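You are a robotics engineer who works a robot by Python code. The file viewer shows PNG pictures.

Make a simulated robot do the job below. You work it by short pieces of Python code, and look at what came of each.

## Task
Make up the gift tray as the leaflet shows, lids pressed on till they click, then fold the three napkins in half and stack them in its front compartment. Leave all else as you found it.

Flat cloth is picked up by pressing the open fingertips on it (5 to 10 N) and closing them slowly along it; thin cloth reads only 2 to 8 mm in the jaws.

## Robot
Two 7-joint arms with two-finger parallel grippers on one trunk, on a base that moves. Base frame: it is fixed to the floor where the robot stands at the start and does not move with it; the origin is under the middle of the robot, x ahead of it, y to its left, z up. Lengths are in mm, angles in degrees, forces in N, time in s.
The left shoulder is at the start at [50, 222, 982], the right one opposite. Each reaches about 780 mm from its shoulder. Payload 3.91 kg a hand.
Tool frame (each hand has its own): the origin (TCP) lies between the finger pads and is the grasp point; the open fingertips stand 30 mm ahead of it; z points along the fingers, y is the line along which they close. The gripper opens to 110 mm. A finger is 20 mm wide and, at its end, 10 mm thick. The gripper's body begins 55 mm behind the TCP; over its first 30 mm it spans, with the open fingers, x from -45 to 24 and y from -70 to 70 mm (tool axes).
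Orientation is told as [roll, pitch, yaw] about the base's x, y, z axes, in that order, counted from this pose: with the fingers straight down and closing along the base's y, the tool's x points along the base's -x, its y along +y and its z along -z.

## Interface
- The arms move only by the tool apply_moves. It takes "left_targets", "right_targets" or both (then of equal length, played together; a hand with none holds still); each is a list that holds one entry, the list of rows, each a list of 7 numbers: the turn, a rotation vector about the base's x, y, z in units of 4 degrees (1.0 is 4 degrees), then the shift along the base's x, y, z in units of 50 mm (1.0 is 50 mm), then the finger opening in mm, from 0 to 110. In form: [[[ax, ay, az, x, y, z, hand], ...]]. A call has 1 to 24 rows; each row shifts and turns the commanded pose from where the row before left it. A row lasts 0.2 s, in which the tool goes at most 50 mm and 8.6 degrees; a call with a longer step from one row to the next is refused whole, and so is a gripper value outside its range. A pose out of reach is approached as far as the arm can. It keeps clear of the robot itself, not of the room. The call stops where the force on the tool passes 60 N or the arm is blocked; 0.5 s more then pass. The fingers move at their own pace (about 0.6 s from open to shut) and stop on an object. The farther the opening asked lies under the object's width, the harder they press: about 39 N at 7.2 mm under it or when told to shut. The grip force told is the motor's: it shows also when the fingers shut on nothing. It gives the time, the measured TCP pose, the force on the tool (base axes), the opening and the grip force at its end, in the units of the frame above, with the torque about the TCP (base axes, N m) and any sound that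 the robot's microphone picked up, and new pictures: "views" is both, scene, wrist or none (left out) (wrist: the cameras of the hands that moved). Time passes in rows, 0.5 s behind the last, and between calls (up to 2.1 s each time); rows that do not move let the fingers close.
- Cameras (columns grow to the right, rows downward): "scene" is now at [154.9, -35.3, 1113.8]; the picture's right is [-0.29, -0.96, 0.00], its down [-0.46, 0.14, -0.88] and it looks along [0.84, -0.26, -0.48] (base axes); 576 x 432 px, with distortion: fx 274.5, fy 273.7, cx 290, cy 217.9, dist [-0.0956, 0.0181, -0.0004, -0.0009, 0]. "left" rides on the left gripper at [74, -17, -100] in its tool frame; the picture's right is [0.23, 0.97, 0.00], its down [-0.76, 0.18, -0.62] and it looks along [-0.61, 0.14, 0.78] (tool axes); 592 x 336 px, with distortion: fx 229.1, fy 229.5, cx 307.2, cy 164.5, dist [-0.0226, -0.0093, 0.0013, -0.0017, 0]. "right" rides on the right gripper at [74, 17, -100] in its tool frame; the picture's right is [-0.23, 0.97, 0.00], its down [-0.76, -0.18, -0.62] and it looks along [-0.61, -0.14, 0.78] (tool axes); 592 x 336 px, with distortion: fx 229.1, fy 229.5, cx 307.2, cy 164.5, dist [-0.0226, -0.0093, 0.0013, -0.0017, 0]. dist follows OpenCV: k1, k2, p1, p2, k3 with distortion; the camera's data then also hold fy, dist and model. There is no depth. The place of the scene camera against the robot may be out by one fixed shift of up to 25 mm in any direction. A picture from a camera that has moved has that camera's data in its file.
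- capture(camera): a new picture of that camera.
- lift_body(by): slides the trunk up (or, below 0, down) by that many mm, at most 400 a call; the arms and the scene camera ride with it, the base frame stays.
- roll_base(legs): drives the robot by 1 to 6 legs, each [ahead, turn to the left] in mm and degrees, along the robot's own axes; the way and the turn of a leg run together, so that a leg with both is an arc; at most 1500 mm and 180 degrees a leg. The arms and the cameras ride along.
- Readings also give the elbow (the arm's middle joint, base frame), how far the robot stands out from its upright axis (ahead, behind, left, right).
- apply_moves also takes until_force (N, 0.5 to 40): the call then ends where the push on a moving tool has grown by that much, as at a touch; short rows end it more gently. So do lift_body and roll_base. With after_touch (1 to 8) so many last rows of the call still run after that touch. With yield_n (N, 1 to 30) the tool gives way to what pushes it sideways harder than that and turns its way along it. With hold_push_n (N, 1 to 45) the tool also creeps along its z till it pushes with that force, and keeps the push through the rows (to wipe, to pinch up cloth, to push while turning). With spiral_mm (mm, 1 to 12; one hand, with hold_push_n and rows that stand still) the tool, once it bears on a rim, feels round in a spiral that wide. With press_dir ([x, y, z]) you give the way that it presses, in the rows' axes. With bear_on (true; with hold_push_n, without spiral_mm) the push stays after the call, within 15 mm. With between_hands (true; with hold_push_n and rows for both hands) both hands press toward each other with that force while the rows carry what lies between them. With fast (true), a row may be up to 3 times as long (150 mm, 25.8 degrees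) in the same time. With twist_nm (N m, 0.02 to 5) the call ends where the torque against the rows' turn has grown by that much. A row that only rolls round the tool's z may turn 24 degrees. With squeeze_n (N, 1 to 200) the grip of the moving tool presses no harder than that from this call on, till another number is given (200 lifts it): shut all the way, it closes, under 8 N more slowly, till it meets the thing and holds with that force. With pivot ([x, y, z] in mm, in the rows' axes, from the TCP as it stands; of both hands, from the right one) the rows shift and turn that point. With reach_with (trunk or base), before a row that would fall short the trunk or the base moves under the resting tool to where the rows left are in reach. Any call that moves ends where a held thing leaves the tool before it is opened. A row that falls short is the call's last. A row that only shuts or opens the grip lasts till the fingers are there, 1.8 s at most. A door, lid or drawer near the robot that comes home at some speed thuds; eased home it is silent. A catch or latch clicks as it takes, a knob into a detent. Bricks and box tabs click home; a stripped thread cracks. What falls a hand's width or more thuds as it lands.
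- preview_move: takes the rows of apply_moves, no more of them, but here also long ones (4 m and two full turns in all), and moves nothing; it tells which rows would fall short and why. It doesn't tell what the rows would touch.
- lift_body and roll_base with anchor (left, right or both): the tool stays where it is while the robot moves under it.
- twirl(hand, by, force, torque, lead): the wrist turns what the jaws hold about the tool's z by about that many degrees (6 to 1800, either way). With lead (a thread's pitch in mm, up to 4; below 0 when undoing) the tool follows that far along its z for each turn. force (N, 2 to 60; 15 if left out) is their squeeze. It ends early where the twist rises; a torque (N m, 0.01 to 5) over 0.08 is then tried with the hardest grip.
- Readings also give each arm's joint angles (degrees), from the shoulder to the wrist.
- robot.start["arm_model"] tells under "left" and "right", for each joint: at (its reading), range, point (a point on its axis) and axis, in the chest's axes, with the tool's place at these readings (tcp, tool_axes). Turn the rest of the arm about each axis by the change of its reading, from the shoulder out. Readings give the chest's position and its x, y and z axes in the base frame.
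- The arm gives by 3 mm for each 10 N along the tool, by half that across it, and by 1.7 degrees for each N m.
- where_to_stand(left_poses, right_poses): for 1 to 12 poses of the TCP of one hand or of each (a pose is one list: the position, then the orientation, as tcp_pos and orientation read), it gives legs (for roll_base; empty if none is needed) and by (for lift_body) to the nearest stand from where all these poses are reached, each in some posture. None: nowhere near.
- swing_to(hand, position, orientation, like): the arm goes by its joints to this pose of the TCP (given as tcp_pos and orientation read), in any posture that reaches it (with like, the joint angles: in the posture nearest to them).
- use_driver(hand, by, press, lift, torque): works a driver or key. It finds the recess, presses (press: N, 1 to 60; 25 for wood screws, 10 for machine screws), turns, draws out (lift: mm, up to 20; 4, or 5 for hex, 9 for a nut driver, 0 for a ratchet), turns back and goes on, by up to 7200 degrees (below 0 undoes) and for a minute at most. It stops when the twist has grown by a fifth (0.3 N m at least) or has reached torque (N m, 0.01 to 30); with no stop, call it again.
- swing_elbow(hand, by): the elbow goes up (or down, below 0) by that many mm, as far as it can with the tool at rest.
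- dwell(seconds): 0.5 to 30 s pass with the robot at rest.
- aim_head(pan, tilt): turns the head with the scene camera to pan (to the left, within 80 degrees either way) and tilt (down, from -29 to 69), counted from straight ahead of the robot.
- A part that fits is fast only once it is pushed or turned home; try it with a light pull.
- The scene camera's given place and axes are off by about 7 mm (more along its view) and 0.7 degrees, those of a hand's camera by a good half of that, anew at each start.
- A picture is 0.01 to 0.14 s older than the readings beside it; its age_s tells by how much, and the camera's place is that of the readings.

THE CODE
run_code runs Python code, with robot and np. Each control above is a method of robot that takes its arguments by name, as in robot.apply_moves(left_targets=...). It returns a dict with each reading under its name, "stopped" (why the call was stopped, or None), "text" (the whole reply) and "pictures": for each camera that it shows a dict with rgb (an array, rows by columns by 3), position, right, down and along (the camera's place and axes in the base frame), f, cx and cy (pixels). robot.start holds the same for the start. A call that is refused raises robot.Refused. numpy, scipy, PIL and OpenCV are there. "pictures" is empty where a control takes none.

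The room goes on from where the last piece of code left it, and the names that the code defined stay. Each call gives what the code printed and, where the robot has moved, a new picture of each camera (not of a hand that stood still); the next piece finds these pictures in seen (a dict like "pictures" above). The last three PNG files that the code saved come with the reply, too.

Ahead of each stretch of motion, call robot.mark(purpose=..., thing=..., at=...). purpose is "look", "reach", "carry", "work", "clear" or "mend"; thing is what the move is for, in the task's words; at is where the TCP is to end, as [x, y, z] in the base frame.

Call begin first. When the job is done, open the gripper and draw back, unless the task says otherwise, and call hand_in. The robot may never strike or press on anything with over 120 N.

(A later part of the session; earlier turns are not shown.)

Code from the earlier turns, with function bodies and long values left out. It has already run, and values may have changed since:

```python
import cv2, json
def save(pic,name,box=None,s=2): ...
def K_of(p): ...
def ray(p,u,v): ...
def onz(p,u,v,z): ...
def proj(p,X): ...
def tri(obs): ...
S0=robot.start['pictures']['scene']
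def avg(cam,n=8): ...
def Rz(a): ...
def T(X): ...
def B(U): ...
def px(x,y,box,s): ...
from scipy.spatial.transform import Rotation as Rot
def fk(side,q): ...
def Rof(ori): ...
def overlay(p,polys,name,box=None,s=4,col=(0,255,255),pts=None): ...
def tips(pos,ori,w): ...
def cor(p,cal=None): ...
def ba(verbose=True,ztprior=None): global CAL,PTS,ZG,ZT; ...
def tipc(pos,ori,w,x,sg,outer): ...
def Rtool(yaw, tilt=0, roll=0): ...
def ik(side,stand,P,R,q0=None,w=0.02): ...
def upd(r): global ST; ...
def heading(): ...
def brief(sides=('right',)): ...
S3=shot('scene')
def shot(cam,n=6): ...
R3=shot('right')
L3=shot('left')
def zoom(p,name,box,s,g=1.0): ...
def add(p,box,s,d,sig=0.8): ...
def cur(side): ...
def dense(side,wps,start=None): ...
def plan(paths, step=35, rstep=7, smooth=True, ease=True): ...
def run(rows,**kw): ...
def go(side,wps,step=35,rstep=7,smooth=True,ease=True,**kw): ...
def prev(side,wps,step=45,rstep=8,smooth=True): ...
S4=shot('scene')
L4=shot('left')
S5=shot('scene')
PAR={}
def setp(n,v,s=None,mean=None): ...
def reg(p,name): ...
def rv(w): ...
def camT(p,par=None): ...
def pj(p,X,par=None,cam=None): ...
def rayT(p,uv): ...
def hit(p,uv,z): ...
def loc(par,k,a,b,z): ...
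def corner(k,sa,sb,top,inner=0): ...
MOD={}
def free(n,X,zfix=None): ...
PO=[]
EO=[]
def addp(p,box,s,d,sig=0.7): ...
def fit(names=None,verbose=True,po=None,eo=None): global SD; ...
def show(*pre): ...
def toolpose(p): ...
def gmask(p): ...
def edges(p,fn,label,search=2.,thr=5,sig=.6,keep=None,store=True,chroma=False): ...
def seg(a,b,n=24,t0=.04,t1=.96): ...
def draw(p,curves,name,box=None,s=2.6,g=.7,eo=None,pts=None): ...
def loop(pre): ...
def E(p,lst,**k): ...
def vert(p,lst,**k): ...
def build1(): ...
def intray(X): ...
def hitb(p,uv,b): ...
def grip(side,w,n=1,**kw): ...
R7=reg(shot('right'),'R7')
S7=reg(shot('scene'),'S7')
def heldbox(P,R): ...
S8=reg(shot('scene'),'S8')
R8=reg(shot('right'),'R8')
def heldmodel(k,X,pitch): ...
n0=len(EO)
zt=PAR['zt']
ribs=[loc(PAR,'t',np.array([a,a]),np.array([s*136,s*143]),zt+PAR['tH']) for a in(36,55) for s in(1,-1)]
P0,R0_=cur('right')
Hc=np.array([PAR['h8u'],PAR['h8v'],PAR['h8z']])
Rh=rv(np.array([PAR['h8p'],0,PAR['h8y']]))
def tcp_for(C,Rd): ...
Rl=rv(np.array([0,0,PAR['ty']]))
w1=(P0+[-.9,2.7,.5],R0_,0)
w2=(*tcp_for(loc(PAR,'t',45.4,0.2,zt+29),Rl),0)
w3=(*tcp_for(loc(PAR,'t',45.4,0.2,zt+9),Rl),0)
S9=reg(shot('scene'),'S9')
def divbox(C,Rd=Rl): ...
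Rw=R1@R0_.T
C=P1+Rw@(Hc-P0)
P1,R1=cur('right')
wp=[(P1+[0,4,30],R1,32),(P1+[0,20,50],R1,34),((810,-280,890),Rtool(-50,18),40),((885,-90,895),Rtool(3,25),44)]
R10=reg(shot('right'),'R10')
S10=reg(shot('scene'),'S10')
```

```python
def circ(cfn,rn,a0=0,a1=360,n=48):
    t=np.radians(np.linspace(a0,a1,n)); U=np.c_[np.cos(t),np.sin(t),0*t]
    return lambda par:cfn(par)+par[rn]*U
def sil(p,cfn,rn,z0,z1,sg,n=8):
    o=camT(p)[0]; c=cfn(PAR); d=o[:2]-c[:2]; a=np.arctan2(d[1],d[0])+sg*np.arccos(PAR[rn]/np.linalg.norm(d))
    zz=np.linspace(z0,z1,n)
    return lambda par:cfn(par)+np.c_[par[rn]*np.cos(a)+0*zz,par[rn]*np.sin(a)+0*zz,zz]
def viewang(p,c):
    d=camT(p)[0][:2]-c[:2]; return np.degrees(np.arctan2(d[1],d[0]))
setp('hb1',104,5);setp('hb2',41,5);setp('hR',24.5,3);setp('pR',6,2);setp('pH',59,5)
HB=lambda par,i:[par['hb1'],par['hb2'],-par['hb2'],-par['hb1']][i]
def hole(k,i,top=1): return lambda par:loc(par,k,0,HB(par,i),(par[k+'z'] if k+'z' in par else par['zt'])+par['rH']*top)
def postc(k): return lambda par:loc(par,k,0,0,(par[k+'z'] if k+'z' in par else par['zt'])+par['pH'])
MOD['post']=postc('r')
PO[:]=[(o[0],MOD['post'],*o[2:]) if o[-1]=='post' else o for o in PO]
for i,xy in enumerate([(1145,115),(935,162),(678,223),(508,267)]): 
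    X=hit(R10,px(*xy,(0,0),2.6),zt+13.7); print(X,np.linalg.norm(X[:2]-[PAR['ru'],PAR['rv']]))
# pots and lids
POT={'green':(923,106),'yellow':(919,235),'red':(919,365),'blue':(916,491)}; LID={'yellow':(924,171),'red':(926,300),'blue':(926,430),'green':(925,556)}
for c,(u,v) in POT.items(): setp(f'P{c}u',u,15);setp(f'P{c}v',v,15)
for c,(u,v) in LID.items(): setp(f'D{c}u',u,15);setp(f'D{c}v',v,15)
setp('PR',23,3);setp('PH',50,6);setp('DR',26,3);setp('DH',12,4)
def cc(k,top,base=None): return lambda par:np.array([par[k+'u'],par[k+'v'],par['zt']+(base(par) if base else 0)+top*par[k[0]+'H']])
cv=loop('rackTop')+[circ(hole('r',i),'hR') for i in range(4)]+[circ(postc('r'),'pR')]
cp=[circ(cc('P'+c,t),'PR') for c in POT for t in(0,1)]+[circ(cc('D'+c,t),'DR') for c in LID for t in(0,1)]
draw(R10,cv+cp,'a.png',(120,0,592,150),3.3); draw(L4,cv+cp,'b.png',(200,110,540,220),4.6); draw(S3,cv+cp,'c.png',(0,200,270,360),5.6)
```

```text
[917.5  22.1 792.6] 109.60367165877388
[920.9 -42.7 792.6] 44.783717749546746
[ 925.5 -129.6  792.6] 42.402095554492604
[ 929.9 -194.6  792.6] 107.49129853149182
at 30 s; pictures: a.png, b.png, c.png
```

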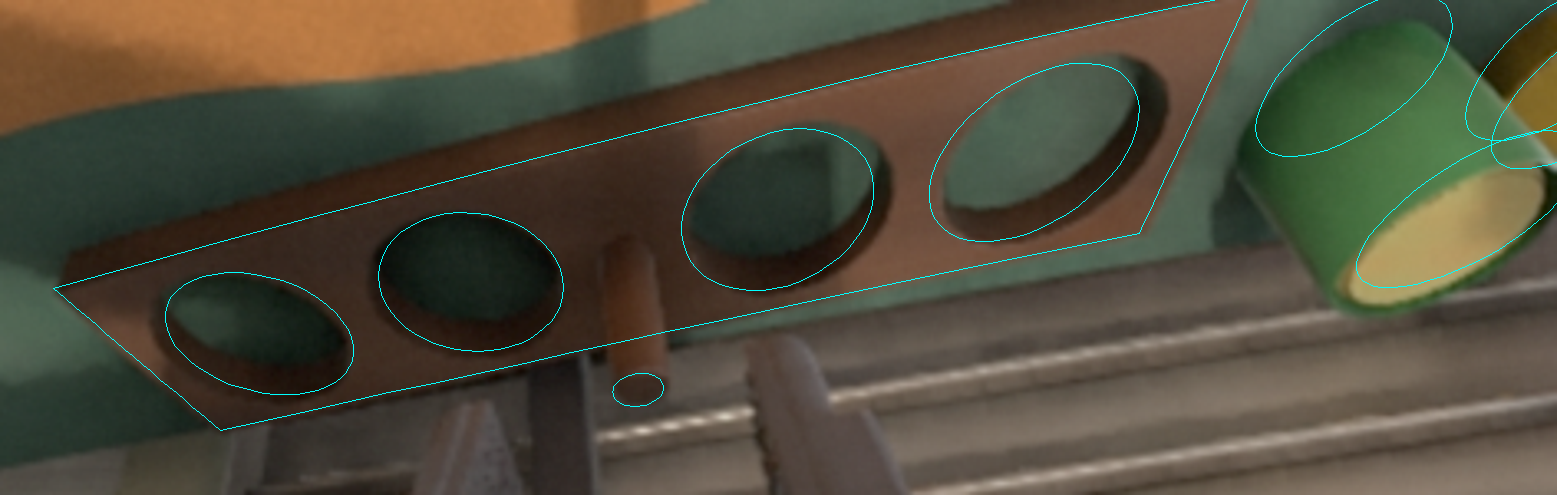

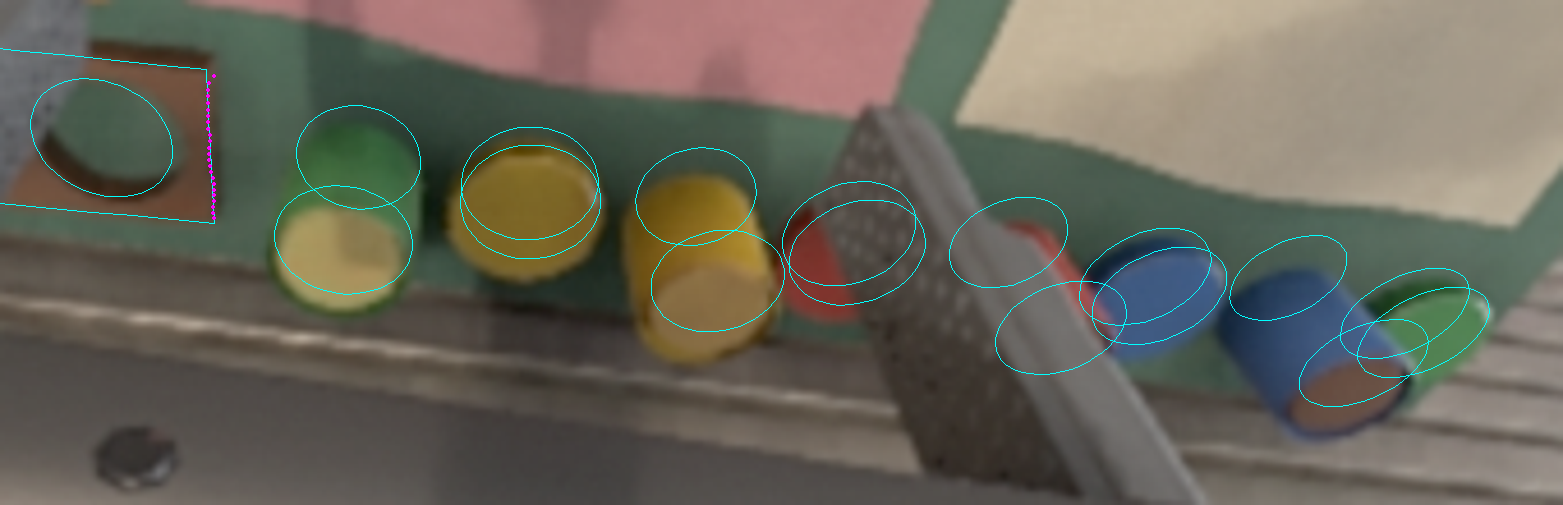

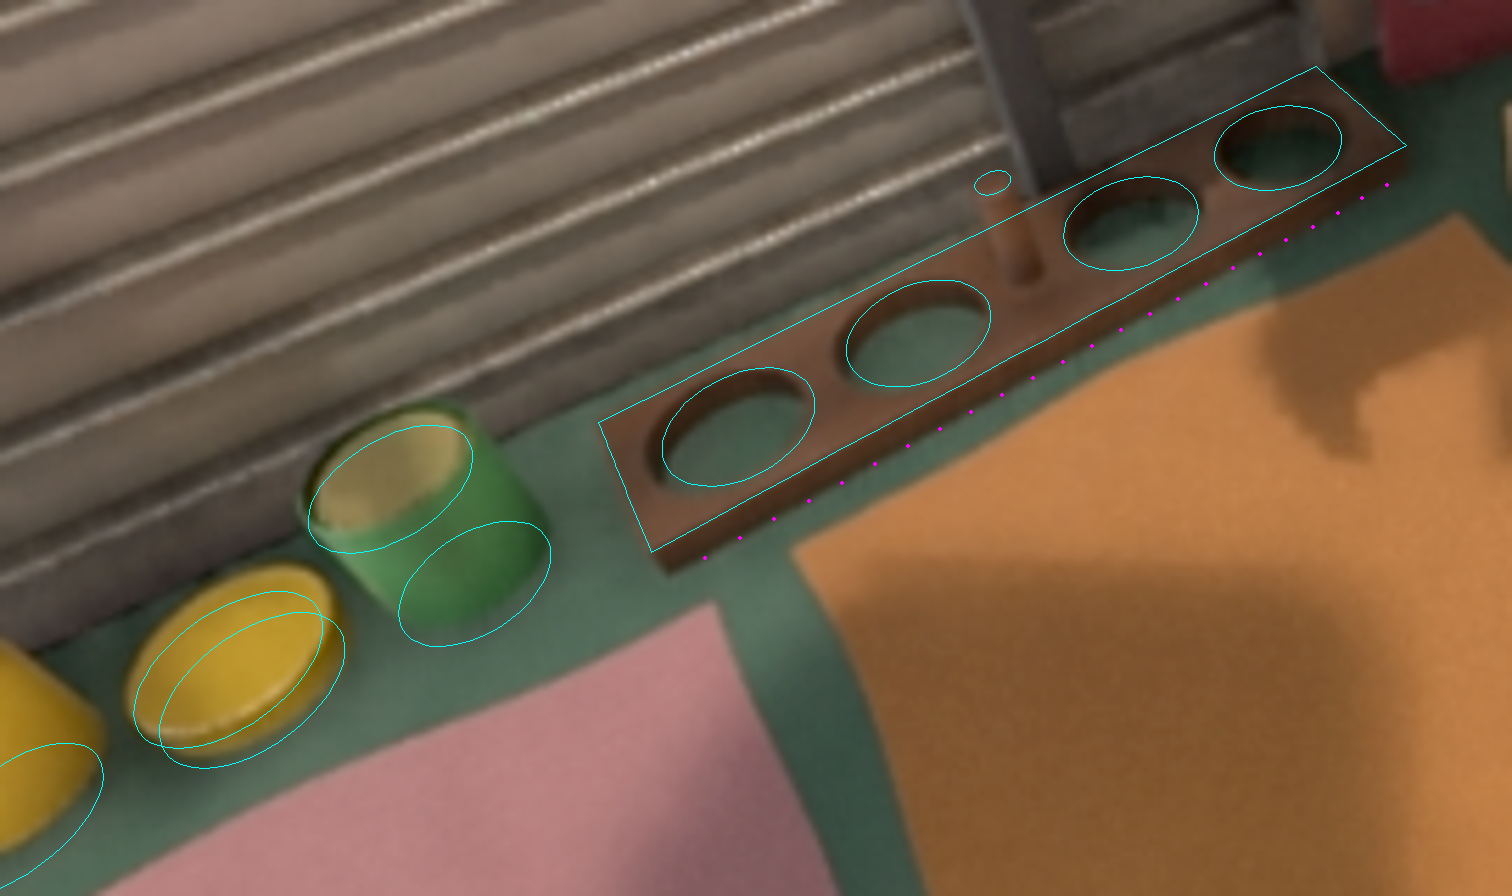

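```python
PAR.update(hb1=108.5,hb2=43.5,hR=25.5,rB=142.2,PR=24.5,DR=27,PH=50)
for c,(u,v) in dict(green=(931,106),yellow=(929,232),red=(929,360),blue=(929,486)).items(): setp(f'P{c}u',u,15);setp(f'P{c}v',v,15)
for c,(u,v) in dict(yellow=(931,169),red=(931,296),blue=(931,425),green=(931,552)).items(): setp(f'D{c}u',u,15);setp(f'D{c}v',v,15)
def cyl(p,k,search=2.,top=True,bot=True,sides=True,base=None,excl=(),**kw):
    rn=k[0]+'R'; a=viewang(p,cc(k,0,base)(PAR)); H=PAR[k[0]+'H']
    hulls=[]
    for e in excl:
        X=np.r_[circ(cc(e,0),e[0]+'R')(PAR),circ(cc(e,1),e[0]+'R')(PAR)]; hulls.append(cv2.convexHull(pj(p,X).astype(np.float32)))
    keep=lambda x,y:all(cv2.pointPolygonTest(h,(float(x),float(y)),True)<-2 for h in hulls)
    if top: edges(p,circ(cc(k,1,base),rn,a+95,a+265,20),k+'top',search=search,keep=keep,**kw)
    if bot: edges(p,circ(cc(k,0,base),rn,a-85,a+85,20),k+'bot',search=search,keep=keep,**kw)
    if sides and H>20:
        for sg in(1,-1): edges(p,sil(p,cc(k,0,base),rn,4,H-4,sg),k+'sil',search=search,keep=keep,**kw)
ROW=['Pgreen','Dyellow','Pyellow','Dred','Pred','Dblue','Pblue','Dgreen']
def nb(k): i=ROW.index(k); return [ROW[j] for j in(i-1,i+1) if 0<=j<8]
n0=len(EO)
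for it,sr in enumerate((2.5,2,1.5)):
    del EO[n0:]
    E(R10,'rackTop:FLBL rackTop:FRBR rackTop:BLBR rackBot:FLFR trayBot:FLBL trayTop:BLBR',search=sr,thr=3,chroma=True); vert(R10,'tray:BL')
    E(R10,'rackTop:FLFR',search=sr,thr=2)
    for p in(R10,S3,S10,L4,L3):
        for i in range(4): edges(p,circ(hole('r',i),'hR',0,360,36),f'hole{i}',search=sr,thr=3,sig=.7)
    for p in(R10,S10,S4):
        for sg in(1,-1): edges(p,sil(p,postc('r'),'pR',-25,-2,sg),'post',search=sr,thr=3)
    edges(R10,circ(postc('r'),'pR',-80,80,10),'posttop',search=sr,thr=3)
    cyl(R10,'Pgreen',sr,thr=3,chroma=True)
    for p in(S3,R3): cyl(p,'Pgreen',sr,thr=3,chroma=True); cyl(p,'Dyellow',sr,excl=nb('Dyellow'),thr=3,chroma=True)
    cyl(S4,'Pgreen',sr,thr=3,chroma=True)
    for p in(L3,L4,S0):
        for k in ROW:
            if p is S0 and k=='Dgreen': continue
            cyl(p,k,sr,excl=nb(k),thr=4,chroma=True)
    fit(verbose=it==2)
zt=PAR['zt']
show('right*','left*','zt tu tv ty tA tB tH tW tF','ru rv ry rA rB rH hb1 hb2 hR pR pH','P*','D*')
draw(R10,cv+cp,'a.png',(120,0,592,150),3.3); draw(L4,cv+cp,'b.png',(200,110,540,220),4.6); draw(S3,cv+cp,'c.png',(0,200,270,360),5.6)
```

```text
rms 0.5150645316727254
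  big ('L3', 'rackTopFR') [-1.5 -2.6]
  big ('R4', 'trayTopBR') [ 3.1 -0.6]
  big ('S4', 'trayTopFL') [-2.8  0.3]
  big ('R10', 'trayBot:FLBL') -1.6
  big ('R10', 'trayTop:BLBR') -1.3
  big ('L3', 'Pbluebot') -1.2
  big ('L4', 'Pbluesil') 1.7
  big ('S0', 'Pyellowsil') -2.1
right0=-0.46(0.40)  right1=-0.65(0.58)  right2=10.67(0.58)  right3=-0.11(0.07)  right4=-0.15(0.06)  right5=0.03(0.06)
left0=3.00(0.74)  left1=2.00(0.89)  left2=-4.32(0.91)  left3=-0.04(0.12)  left4=0.09(0.08)  left5=0.13(0.08)
zt=779.09(0.71)  tu=735.37(0.41)  tv=-405.80(0.33)  ty=0.24(0.08)  tA=130.65(0.22)  tB=149.85(0.22)  tH=43.49(0.22)  tW=6.68(0.10)  tF=11.31(1.11)
ru=925.46(0.51)  rv=-86.92(0.50)  ry=2.81(0.10)  rA=32.48(0.18)  rB=142.11(0.29)  rH=14.56(0.26)  hb1=107.31(0.27)  hb2=43.24(0.22)  hR=25.80(0.12)  pR=7.15(0.12)  pH=57.17(0.37)
Pgreenu=932.24(0.66)  Pgreenv=106.89(0.61)  Pyellowu=933.47(0.90)  Pyellowv=234.58(0.76)  Predu=932.16(1.15)  Predv=368.53(1.06)  Pblueu=928.35(1.24)  Pbluev=493.79(1.33)  PR=24.91(0.09)  PH=48.95(0.27)
Dyellowu=932.90(0.81)  Dyellowv=172.08(0.70)  Dredu=932.73(1.01)  Dredv=303.47(0.93)  Dblueu=934.06(1.19)  Dbluev=431.52(1.22)  Dgreenu=934.43(1.35)  Dgreenv=560.70(1.61)  DR=29.92(0.27)  DH=10.77(0.56)
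at 30 s; pictures: a.png, b.png, c.png
```

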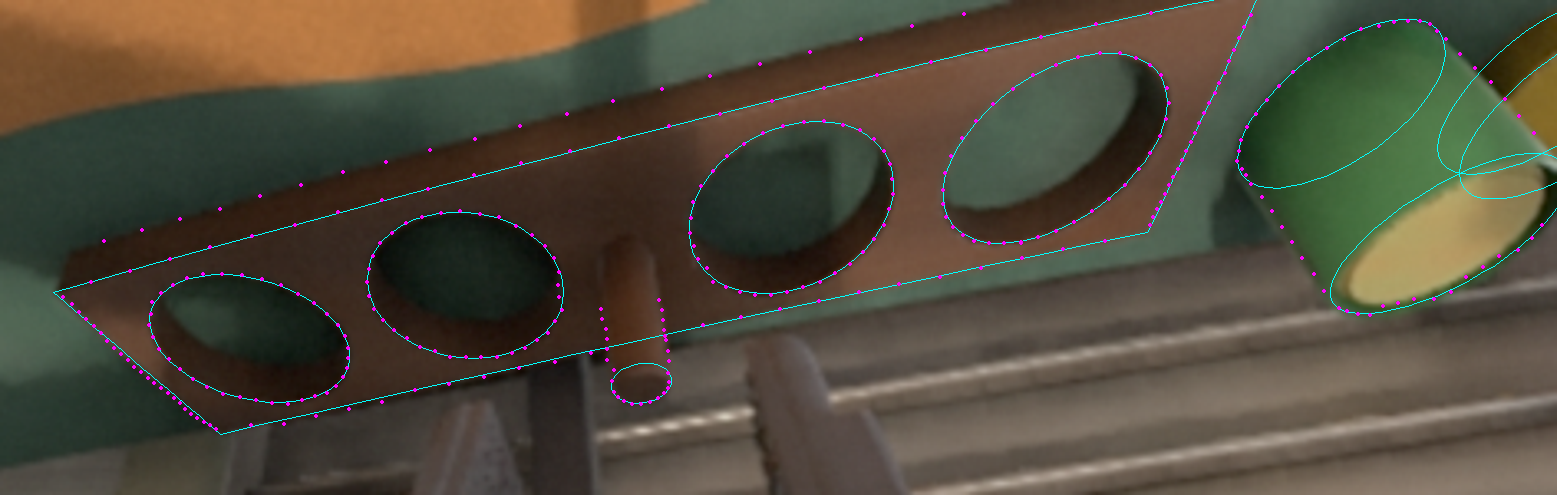

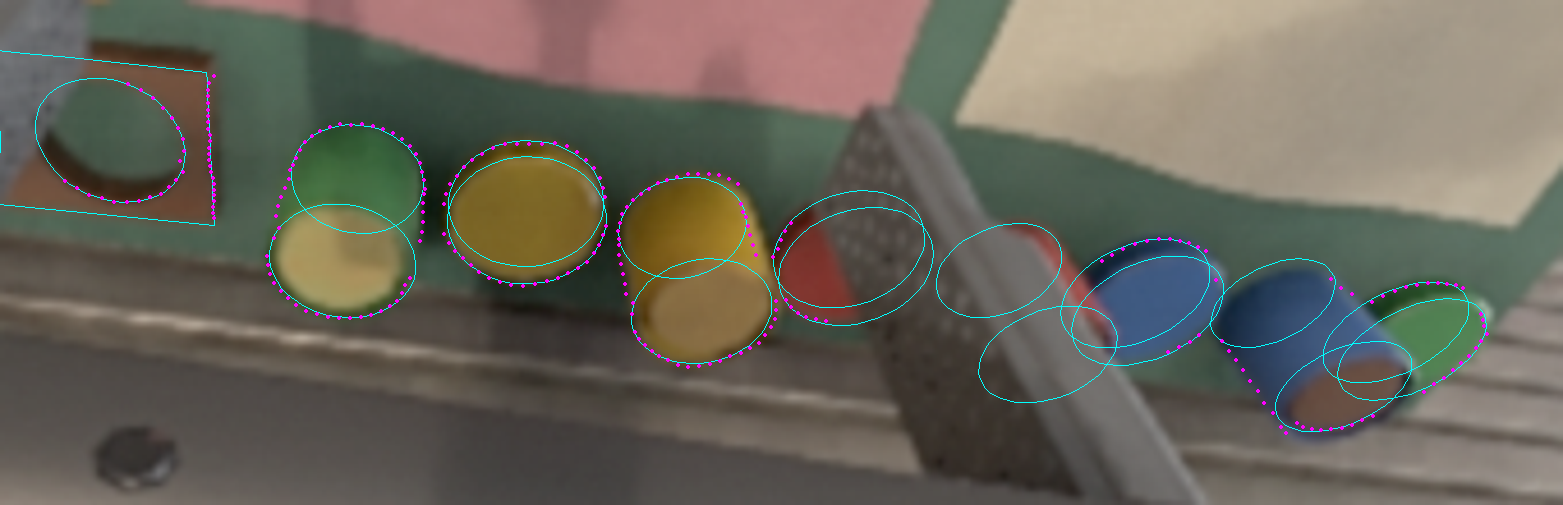

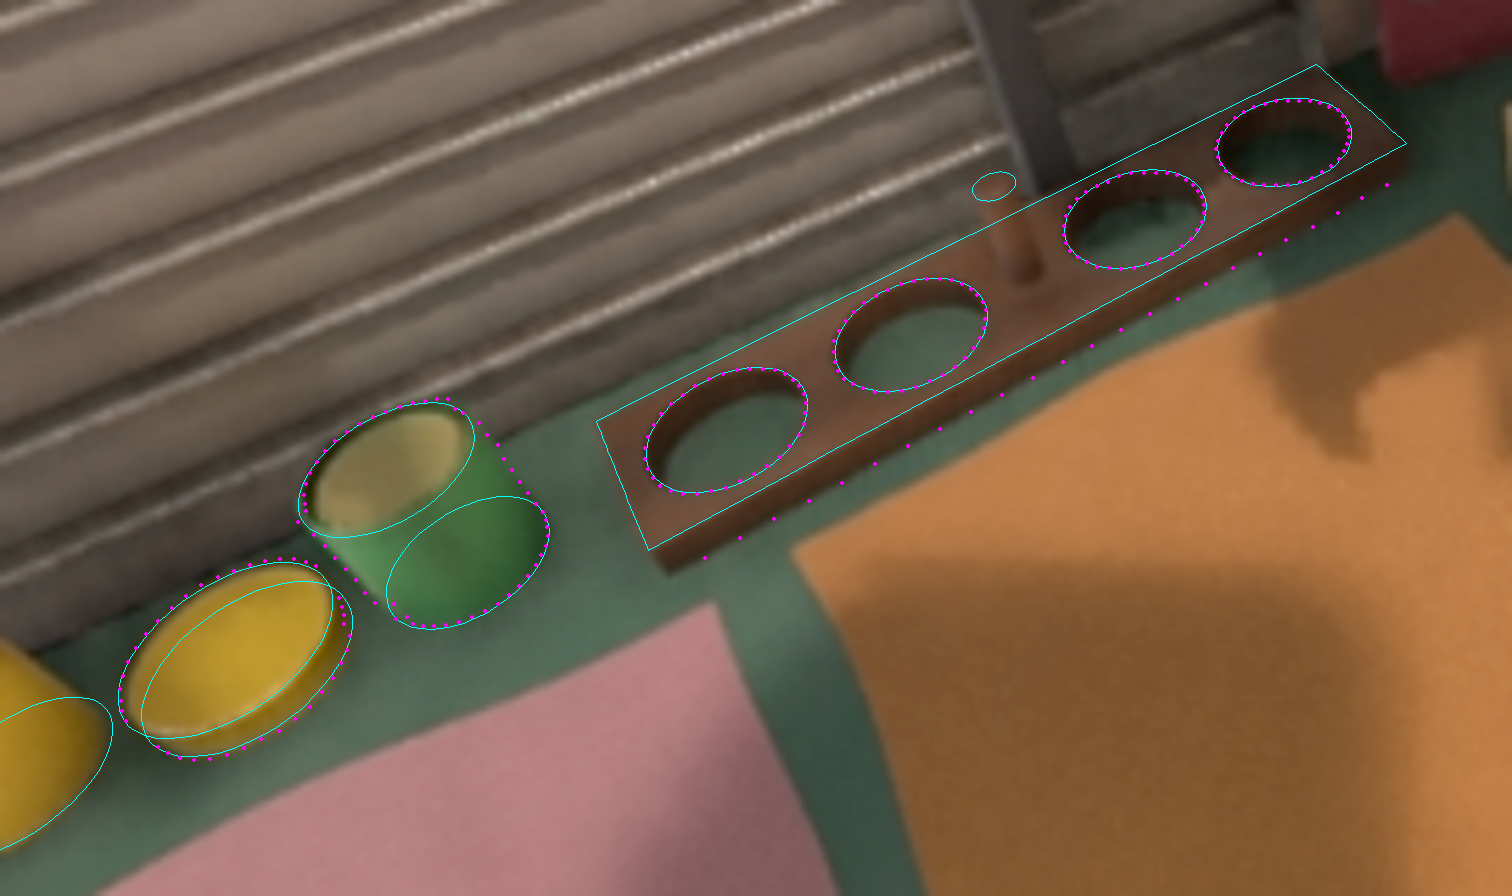

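```python
EO[:]=[e for e in EO if not(e[-1][0] in'PD' and e[0] in(L3,) ) ] if False else [e for e in EO if not(e[-1][0] in'PD')]
EO[:]=[e for e in EO if not(e[0] is R10 and (e[-1].startswith('tray') or e[-1].startswith('rack')))]
E(R10,'rackTop:FLBL rackTop:FRBR rackTop:BLBR rackBot:FLFR rackTop:FLFR trayBot:FLBL trayTop:BLBR',search=1.5,thr=2); vert(R10,'tray:BL')
E(S10,'trayBot:FLBL trayTop:BLBR rackBot:FLFR',search=1.5); vert(S10,'tray:BL')
POTS0={k:(PAR[k+'u'],PAR[k+'v']) for k in ROW}
for k in ROW: setp(k+'u',PAR[k+'u'],4); setp(k+'v',PAR[k+'v'],4)
setp('PR',24.5,1);setp('PH',49,2);setp('DR',28.5,2);setp('DH',11,2)
fit(); zt=PAR['zt']; show('right*','zt tu tv ty tA tB tH tW tF','ru rv ry rA rB rH hb1 hb2 hR pR pH')
def shift(a,b,box):
    f=lambda p:cv2.cvtColor(p['rgb'],cv2.COLOR_RGB2GRAY)[box[1]:box[3],box[0]:box[2]].astype(np.float32)
    W=np.eye(2,3,dtype=np.float32); cv2.findTransformECC(f(a),f(b),W,cv2.MOTION_TRANSLATION,(3,100,1e-6),None,3); return W[:,2]
for bx in((360,235,410,272),(460,160,500,205),(258,155,285,195),(345,262,365,290)): print(np.array2string(shift(S5,S10,bx),precision=2))
Rg=Rtool(PAR['ry'],25); G=loc(PAR,'r',-6.4,0,zt+53.7); print(G)
robot.mark(purpose="reach",thing="pot holder of the gift tray",at=B(G).tolist())
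r=go('right',[(G+[-16,0,32],Rg,38),(G,Rg,34)],step=18); brief()
r=grip('right',0); brief()
R11=reg(shot('right'),'R11'); draw(R11,cv,'a.png')
```

```text
rms 0.3803425573071021
  big ('L3', 'rackTopFR') [-1.3 -2.7]
  big ('R4', 'trayTopBR') [ 3.  -0.6]
  big ('S4', 'trayTopFL') [-2.7  0.1]
  big ('S10', 'post') 1.3
right0=-0.55(0.43)  right1=-0.81(0.59)  right2=10.61(0.60)  right3=-0.14(0.07)  right4=-0.11(0.07)  right5=0.03(0.06)
zt=779.06(0.72)  tu=735.50(0.42)  tv=-405.80(0.34)  ty=0.22(0.08)  tA=130.60(0.23)  tB=149.83(0.23)  tH=43.42(0.22)  tW=6.68(0.10)  tF=11.26(1.11)
ru=925.04(0.55)  rv=-86.66(0.52)  ry=2.87(0.11)  rA=32.46(0.19)  rB=141.75(0.32)  rH=15.14(0.28)  hb1=107.09(0.29)  hb2=43.17(0.23)  hR=25.76(0.12)  pR=7.13(0.12)  pH=57.63(0.39)
[-2.57  1.92]
[-3.3   3.26]
[-1.84  0.6 ]
[0.13 0.23]
[918.6 -87.  832.8]
t 31.6 stopped None base [382.8  47.6] -3.0 chest [379.2  46.6 952.5]
  right tcp [918.4 -87.3 832.2] ori [ -0.1 -25.2   2.9] F [0.  0.2 2.2] M [0.04 0.24 0.14] w 35.4 g 0.0 
    q [ 107.   30. -104.   93.  -97.   71. -121.] elbow [ 667.  -322.2 1027. ]
t 32.4 stopped None base [382.8  47.6] -3.0 chest [379.2  46.5 952.5]
  right tcp [918.5 -87.5 832.6] ori [ -0.1 -25.2   2.9] F [ 0.4 -0.6  1.5] M [0.19 0.24 0.14] w 12.9 g 38.9 
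    q [ 107.   30. -104.   93.  -97.   71. -121.] elbow [ 666.  -322.5 1027. ]
  >> left_mean force: [2.35, -2.44, 1.04]
  >> right_mean force: [0.42, -0.13, 1.81]
at 32 s; pictures: scene, right, a.png
```

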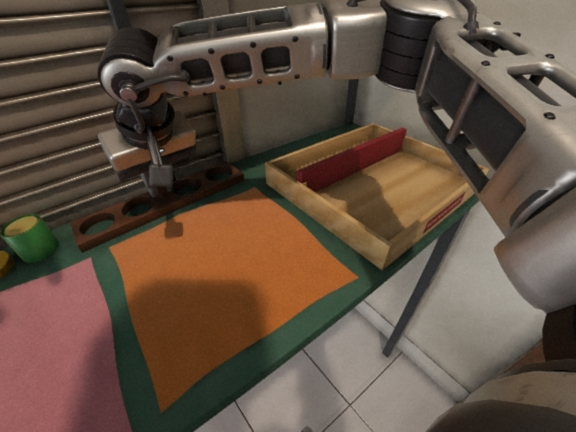

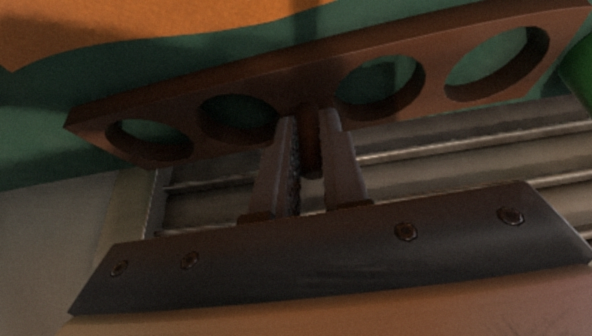

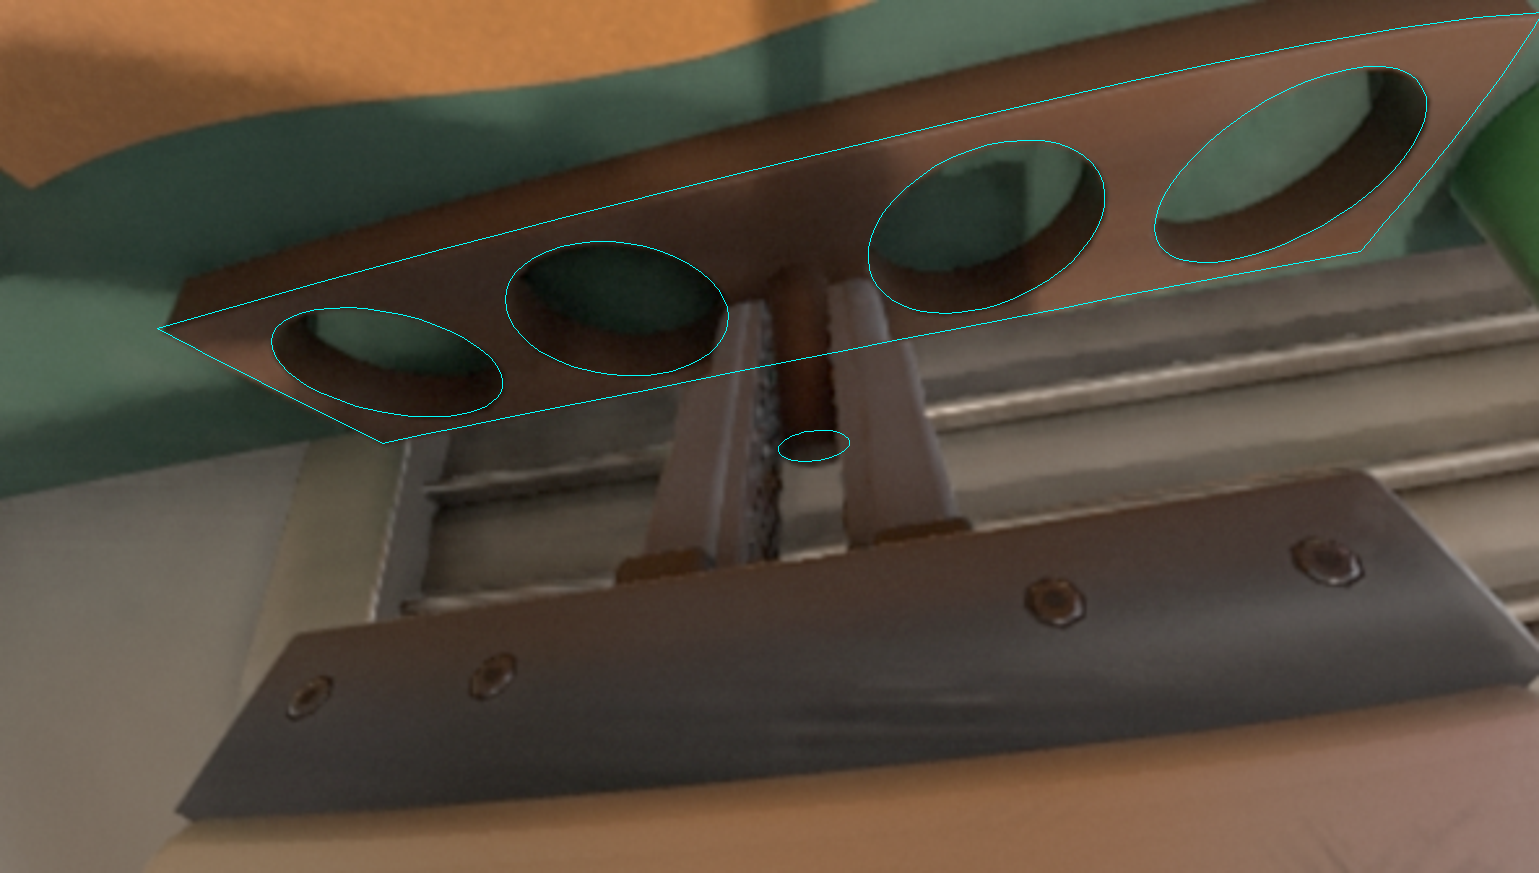

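```python
S11=reg(shot('scene'),'S11')
tc=loop('trayTop')+loop('trayIn')+[seg('trayBotBL','trayBotFL',20,0,1),seg('trayBotFL','trayBotFR',20,0,1)]
draw(S10,tc,'a.png',(250,110,510,285),5.8,eo=[]); draw(S5,tc,'b.png',(250,110,510,285),5.8,eo=[])
```

```text
at 32 s; pictures: a.png, b.png
```

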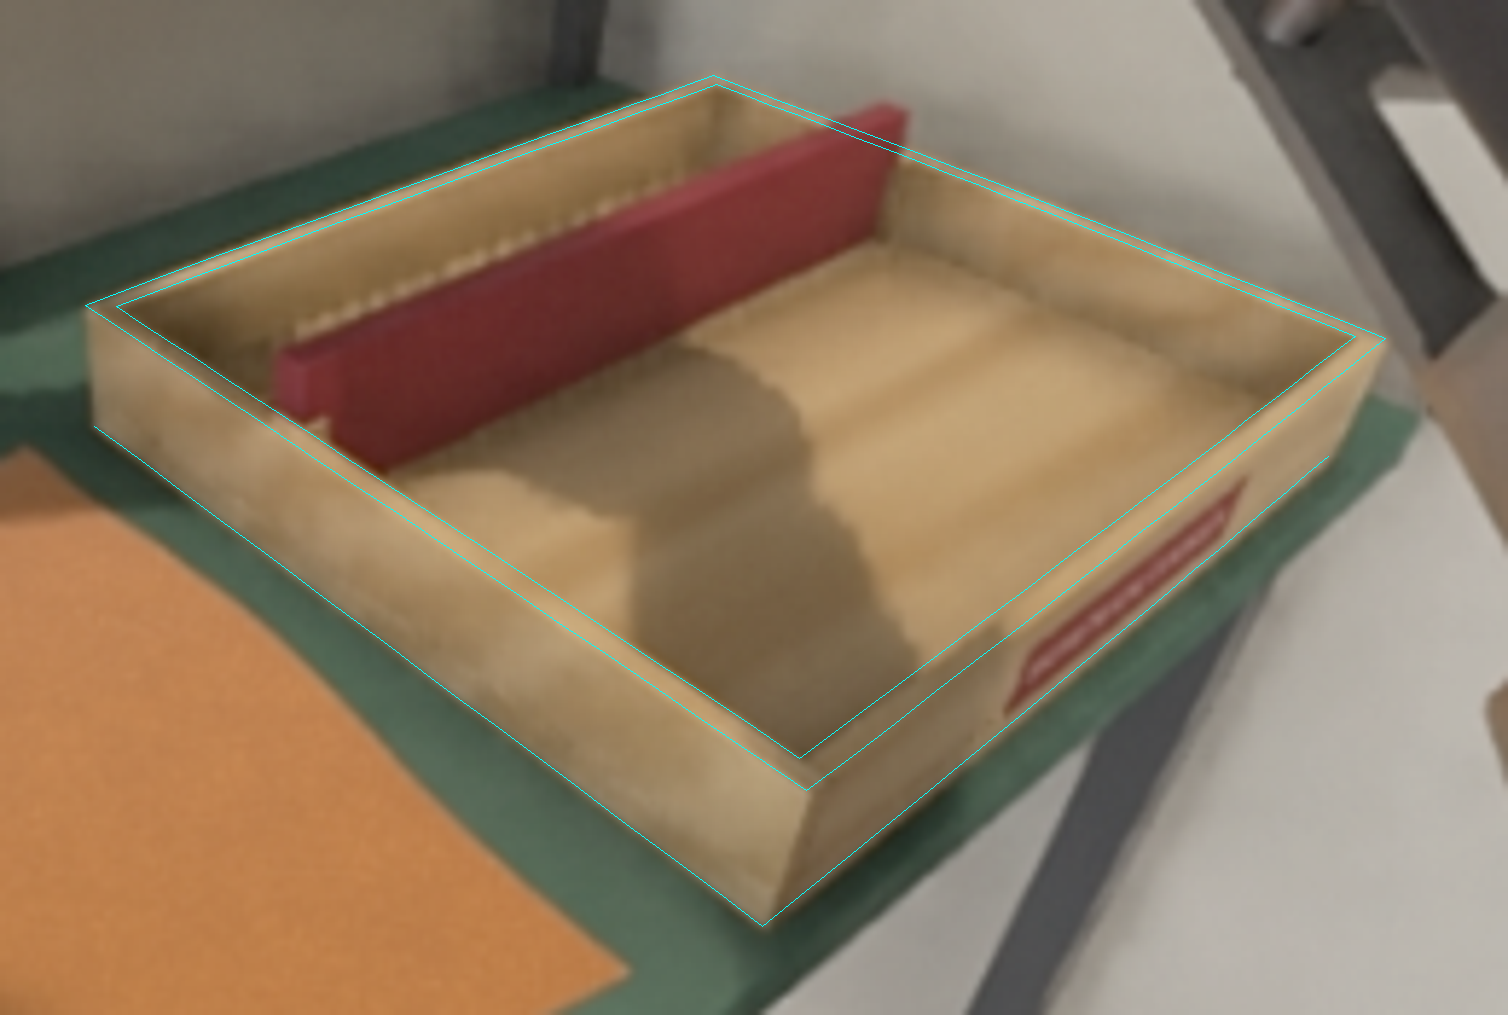

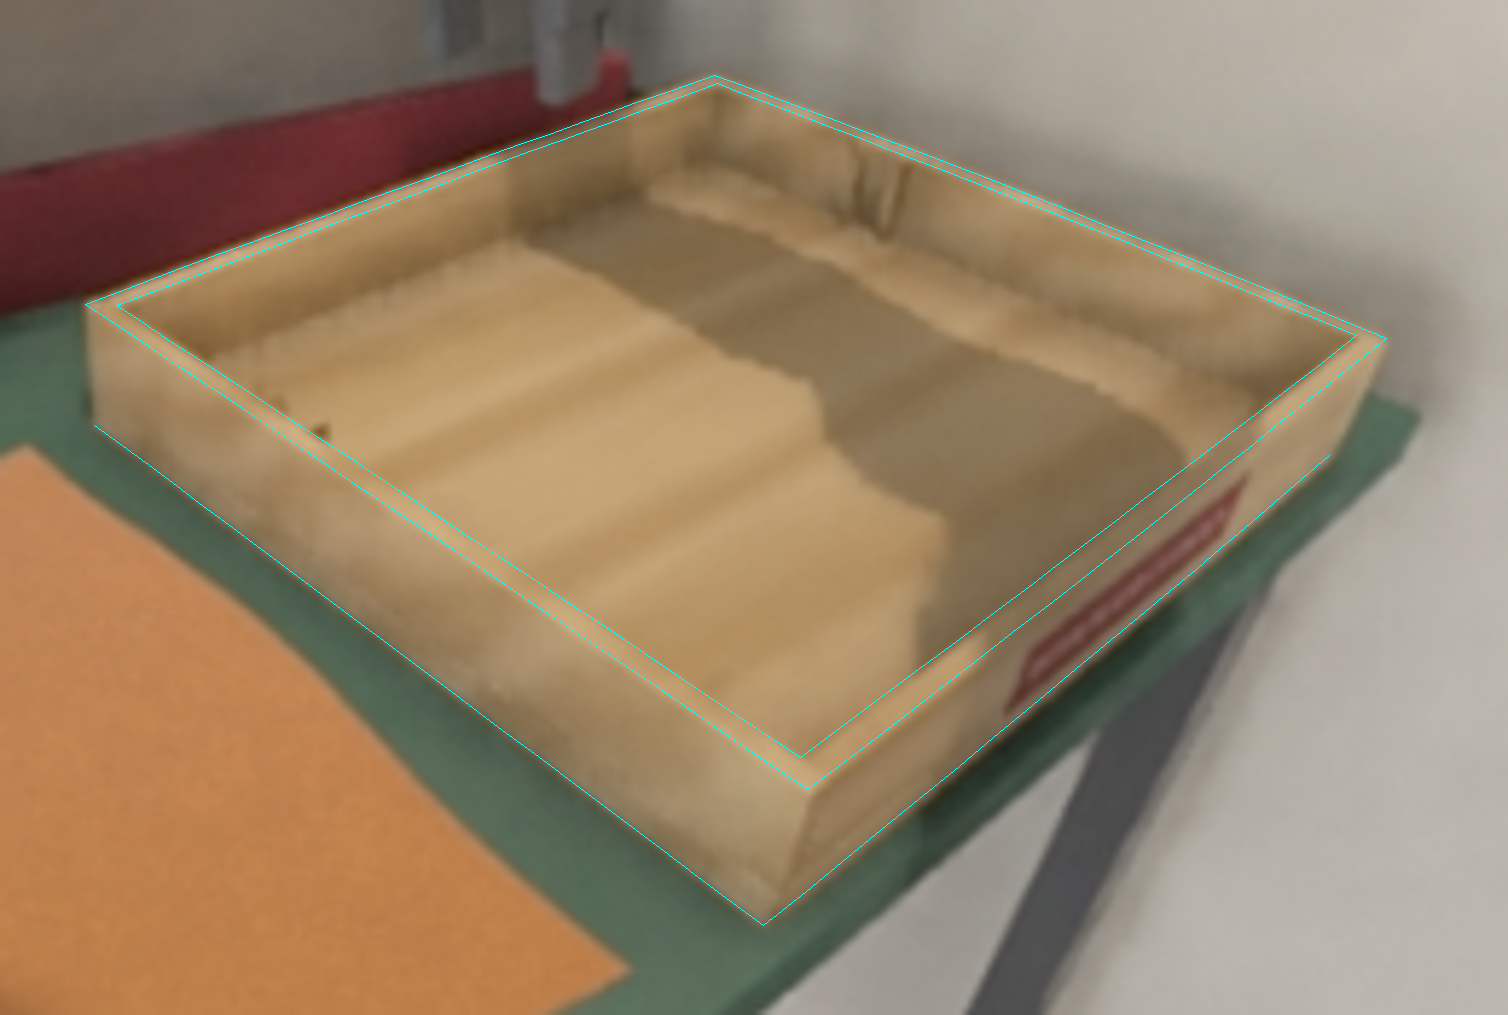

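```python
E(R11,'rackTop:FLBL rackTop:FRBR rackTop:BLBR rackBot:FLFR rackTop:FLFR',search=2,thr=2)
for i in range(4): edges(R11,circ(hole('r',i),'hR',0,360,36),f'hole{i}',search=2,thr=2,sig=.7)
fit(); zt=PAR['zt']; show('right*','zt tu tv ty tA tB tH tW tF','ru rv ry rA rB rH hb1 hb2 hR pR pH')
P0,R0_=cur('right'); Hc=loc(PAR,'r',0,0,zt); Rh=rv(np.array([0,0,PAR['ry']])); Rl=rv(np.array([0,0,PAR['ty']]))
A=tcp_for(loc(PAR,'t',90.3,0,zt+49),Rl); print(A[0])
robot.mark(purpose="carry",thing="pot holder of the gift tray",at=B(A[0]).tolist())
wp=[(P0+[-4,0,25],R0_,0),(P0+[-22,-20,56],R0_,0),(A[0]+[8,50,8],A[1],0),(*A,0)]
print(prev('right',wp)['text'])
r=go('right',wp,step=26,rstep=4); brief()
R12=reg(shot('right'),'R12');S12=reg(shot('scene'),'S12')
def rackmodel(k,C,yaw):
    for n,v in zip('uvz',C): setp(k+n,v,1.5)
    setp(k+'y',yaw,1)
    for tb,z in(('Top',1),('Bot',0)):
        for fb,sa in(('F',-1),('B',1)):
            for lr,sb in(('L',1),('R',-1)):
                MOD[k+tb+fb+lr]=lambda par,z=z,sa=sa,sb=sb:loc(par,k,sa*par['rA'],sb*par['rB'],par[k+'z']+z*par['rH'])
P1,R1=cur('right'); Rw=R1@R0_.T; C=P1+Rw@(Hc-P0); yw=np.degrees(Rot.from_matrix(Rw@Rh).as_rotvec()); print(intray(C),yw)
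rackmodel('k',C,yw[2])
cv2_=loop('kTop')+loop('kBot')+[circ(hole('k',i),'hR') for i in range(4)]+loop('trayTop')+loop('trayIn')+ribs
draw(R12,cv2_,'a.png',(0,0,592,220),2.6); draw(S12,cv2_,'b.png',(250,80,450,210),7)
```

```text
rms 0.37174910002320627
  big ('L3', 'rackTopFR') [-1.4 -2.7]
  big ('R4', 'trayTopBR') [ 3.1 -0.6]
  big ('S4', 'trayTopFL') [-2.8  0.1]
  big ('S10', 'post') 1.3
right0=-0.65(0.41)  right1=-0.84(0.58)  right2=10.49(0.56)  right3=-0.15(0.06)  right4=-0.10(0.07)  right5=0.05(0.05)
zt=779.19(0.71)  tu=735.48(0.41)  tv=-405.72(0.33)  ty=0.21(0.08)  tA=130.59(0.22)  tB=149.81(0.22)  tH=43.38(0.21)  tW=6.69(0.10)  tF=11.22(1.11)
ru=925.10(0.50)  rv=-86.62(0.46)  ry=2.88(0.10)  rA=32.51(0.14)  rB=141.88(0.29)  rH=15.06(0.20)  hb1=107.06(0.25)  hb2=43.11(0.17)  hR=25.85(0.09)  pR=7.13(0.12)  pH=57.58(0.36)
[ 819.1 -406.   881.6]
every row is in reach
t 36.0 stopped None base [382.8  47.6] -3.0 chest [379.2  46.5 952.9]
  right tcp [ 819.1 -405.9  881.7] ori [  0.1 -25.4   0.4] F [-0.5 -0.4 -0.2] M [0.17 0.09 0.09] w 12.9 g 39.0 
    q [ 117.   80. -101.  100.  -90.   80. -163.] elbow [ 465.1 -471.   982. ]
[90.4  0.3 49.1] [ 0.2 -0.2  0.5]
at 36 s; pictures: scene, right, a.png, b.png
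```

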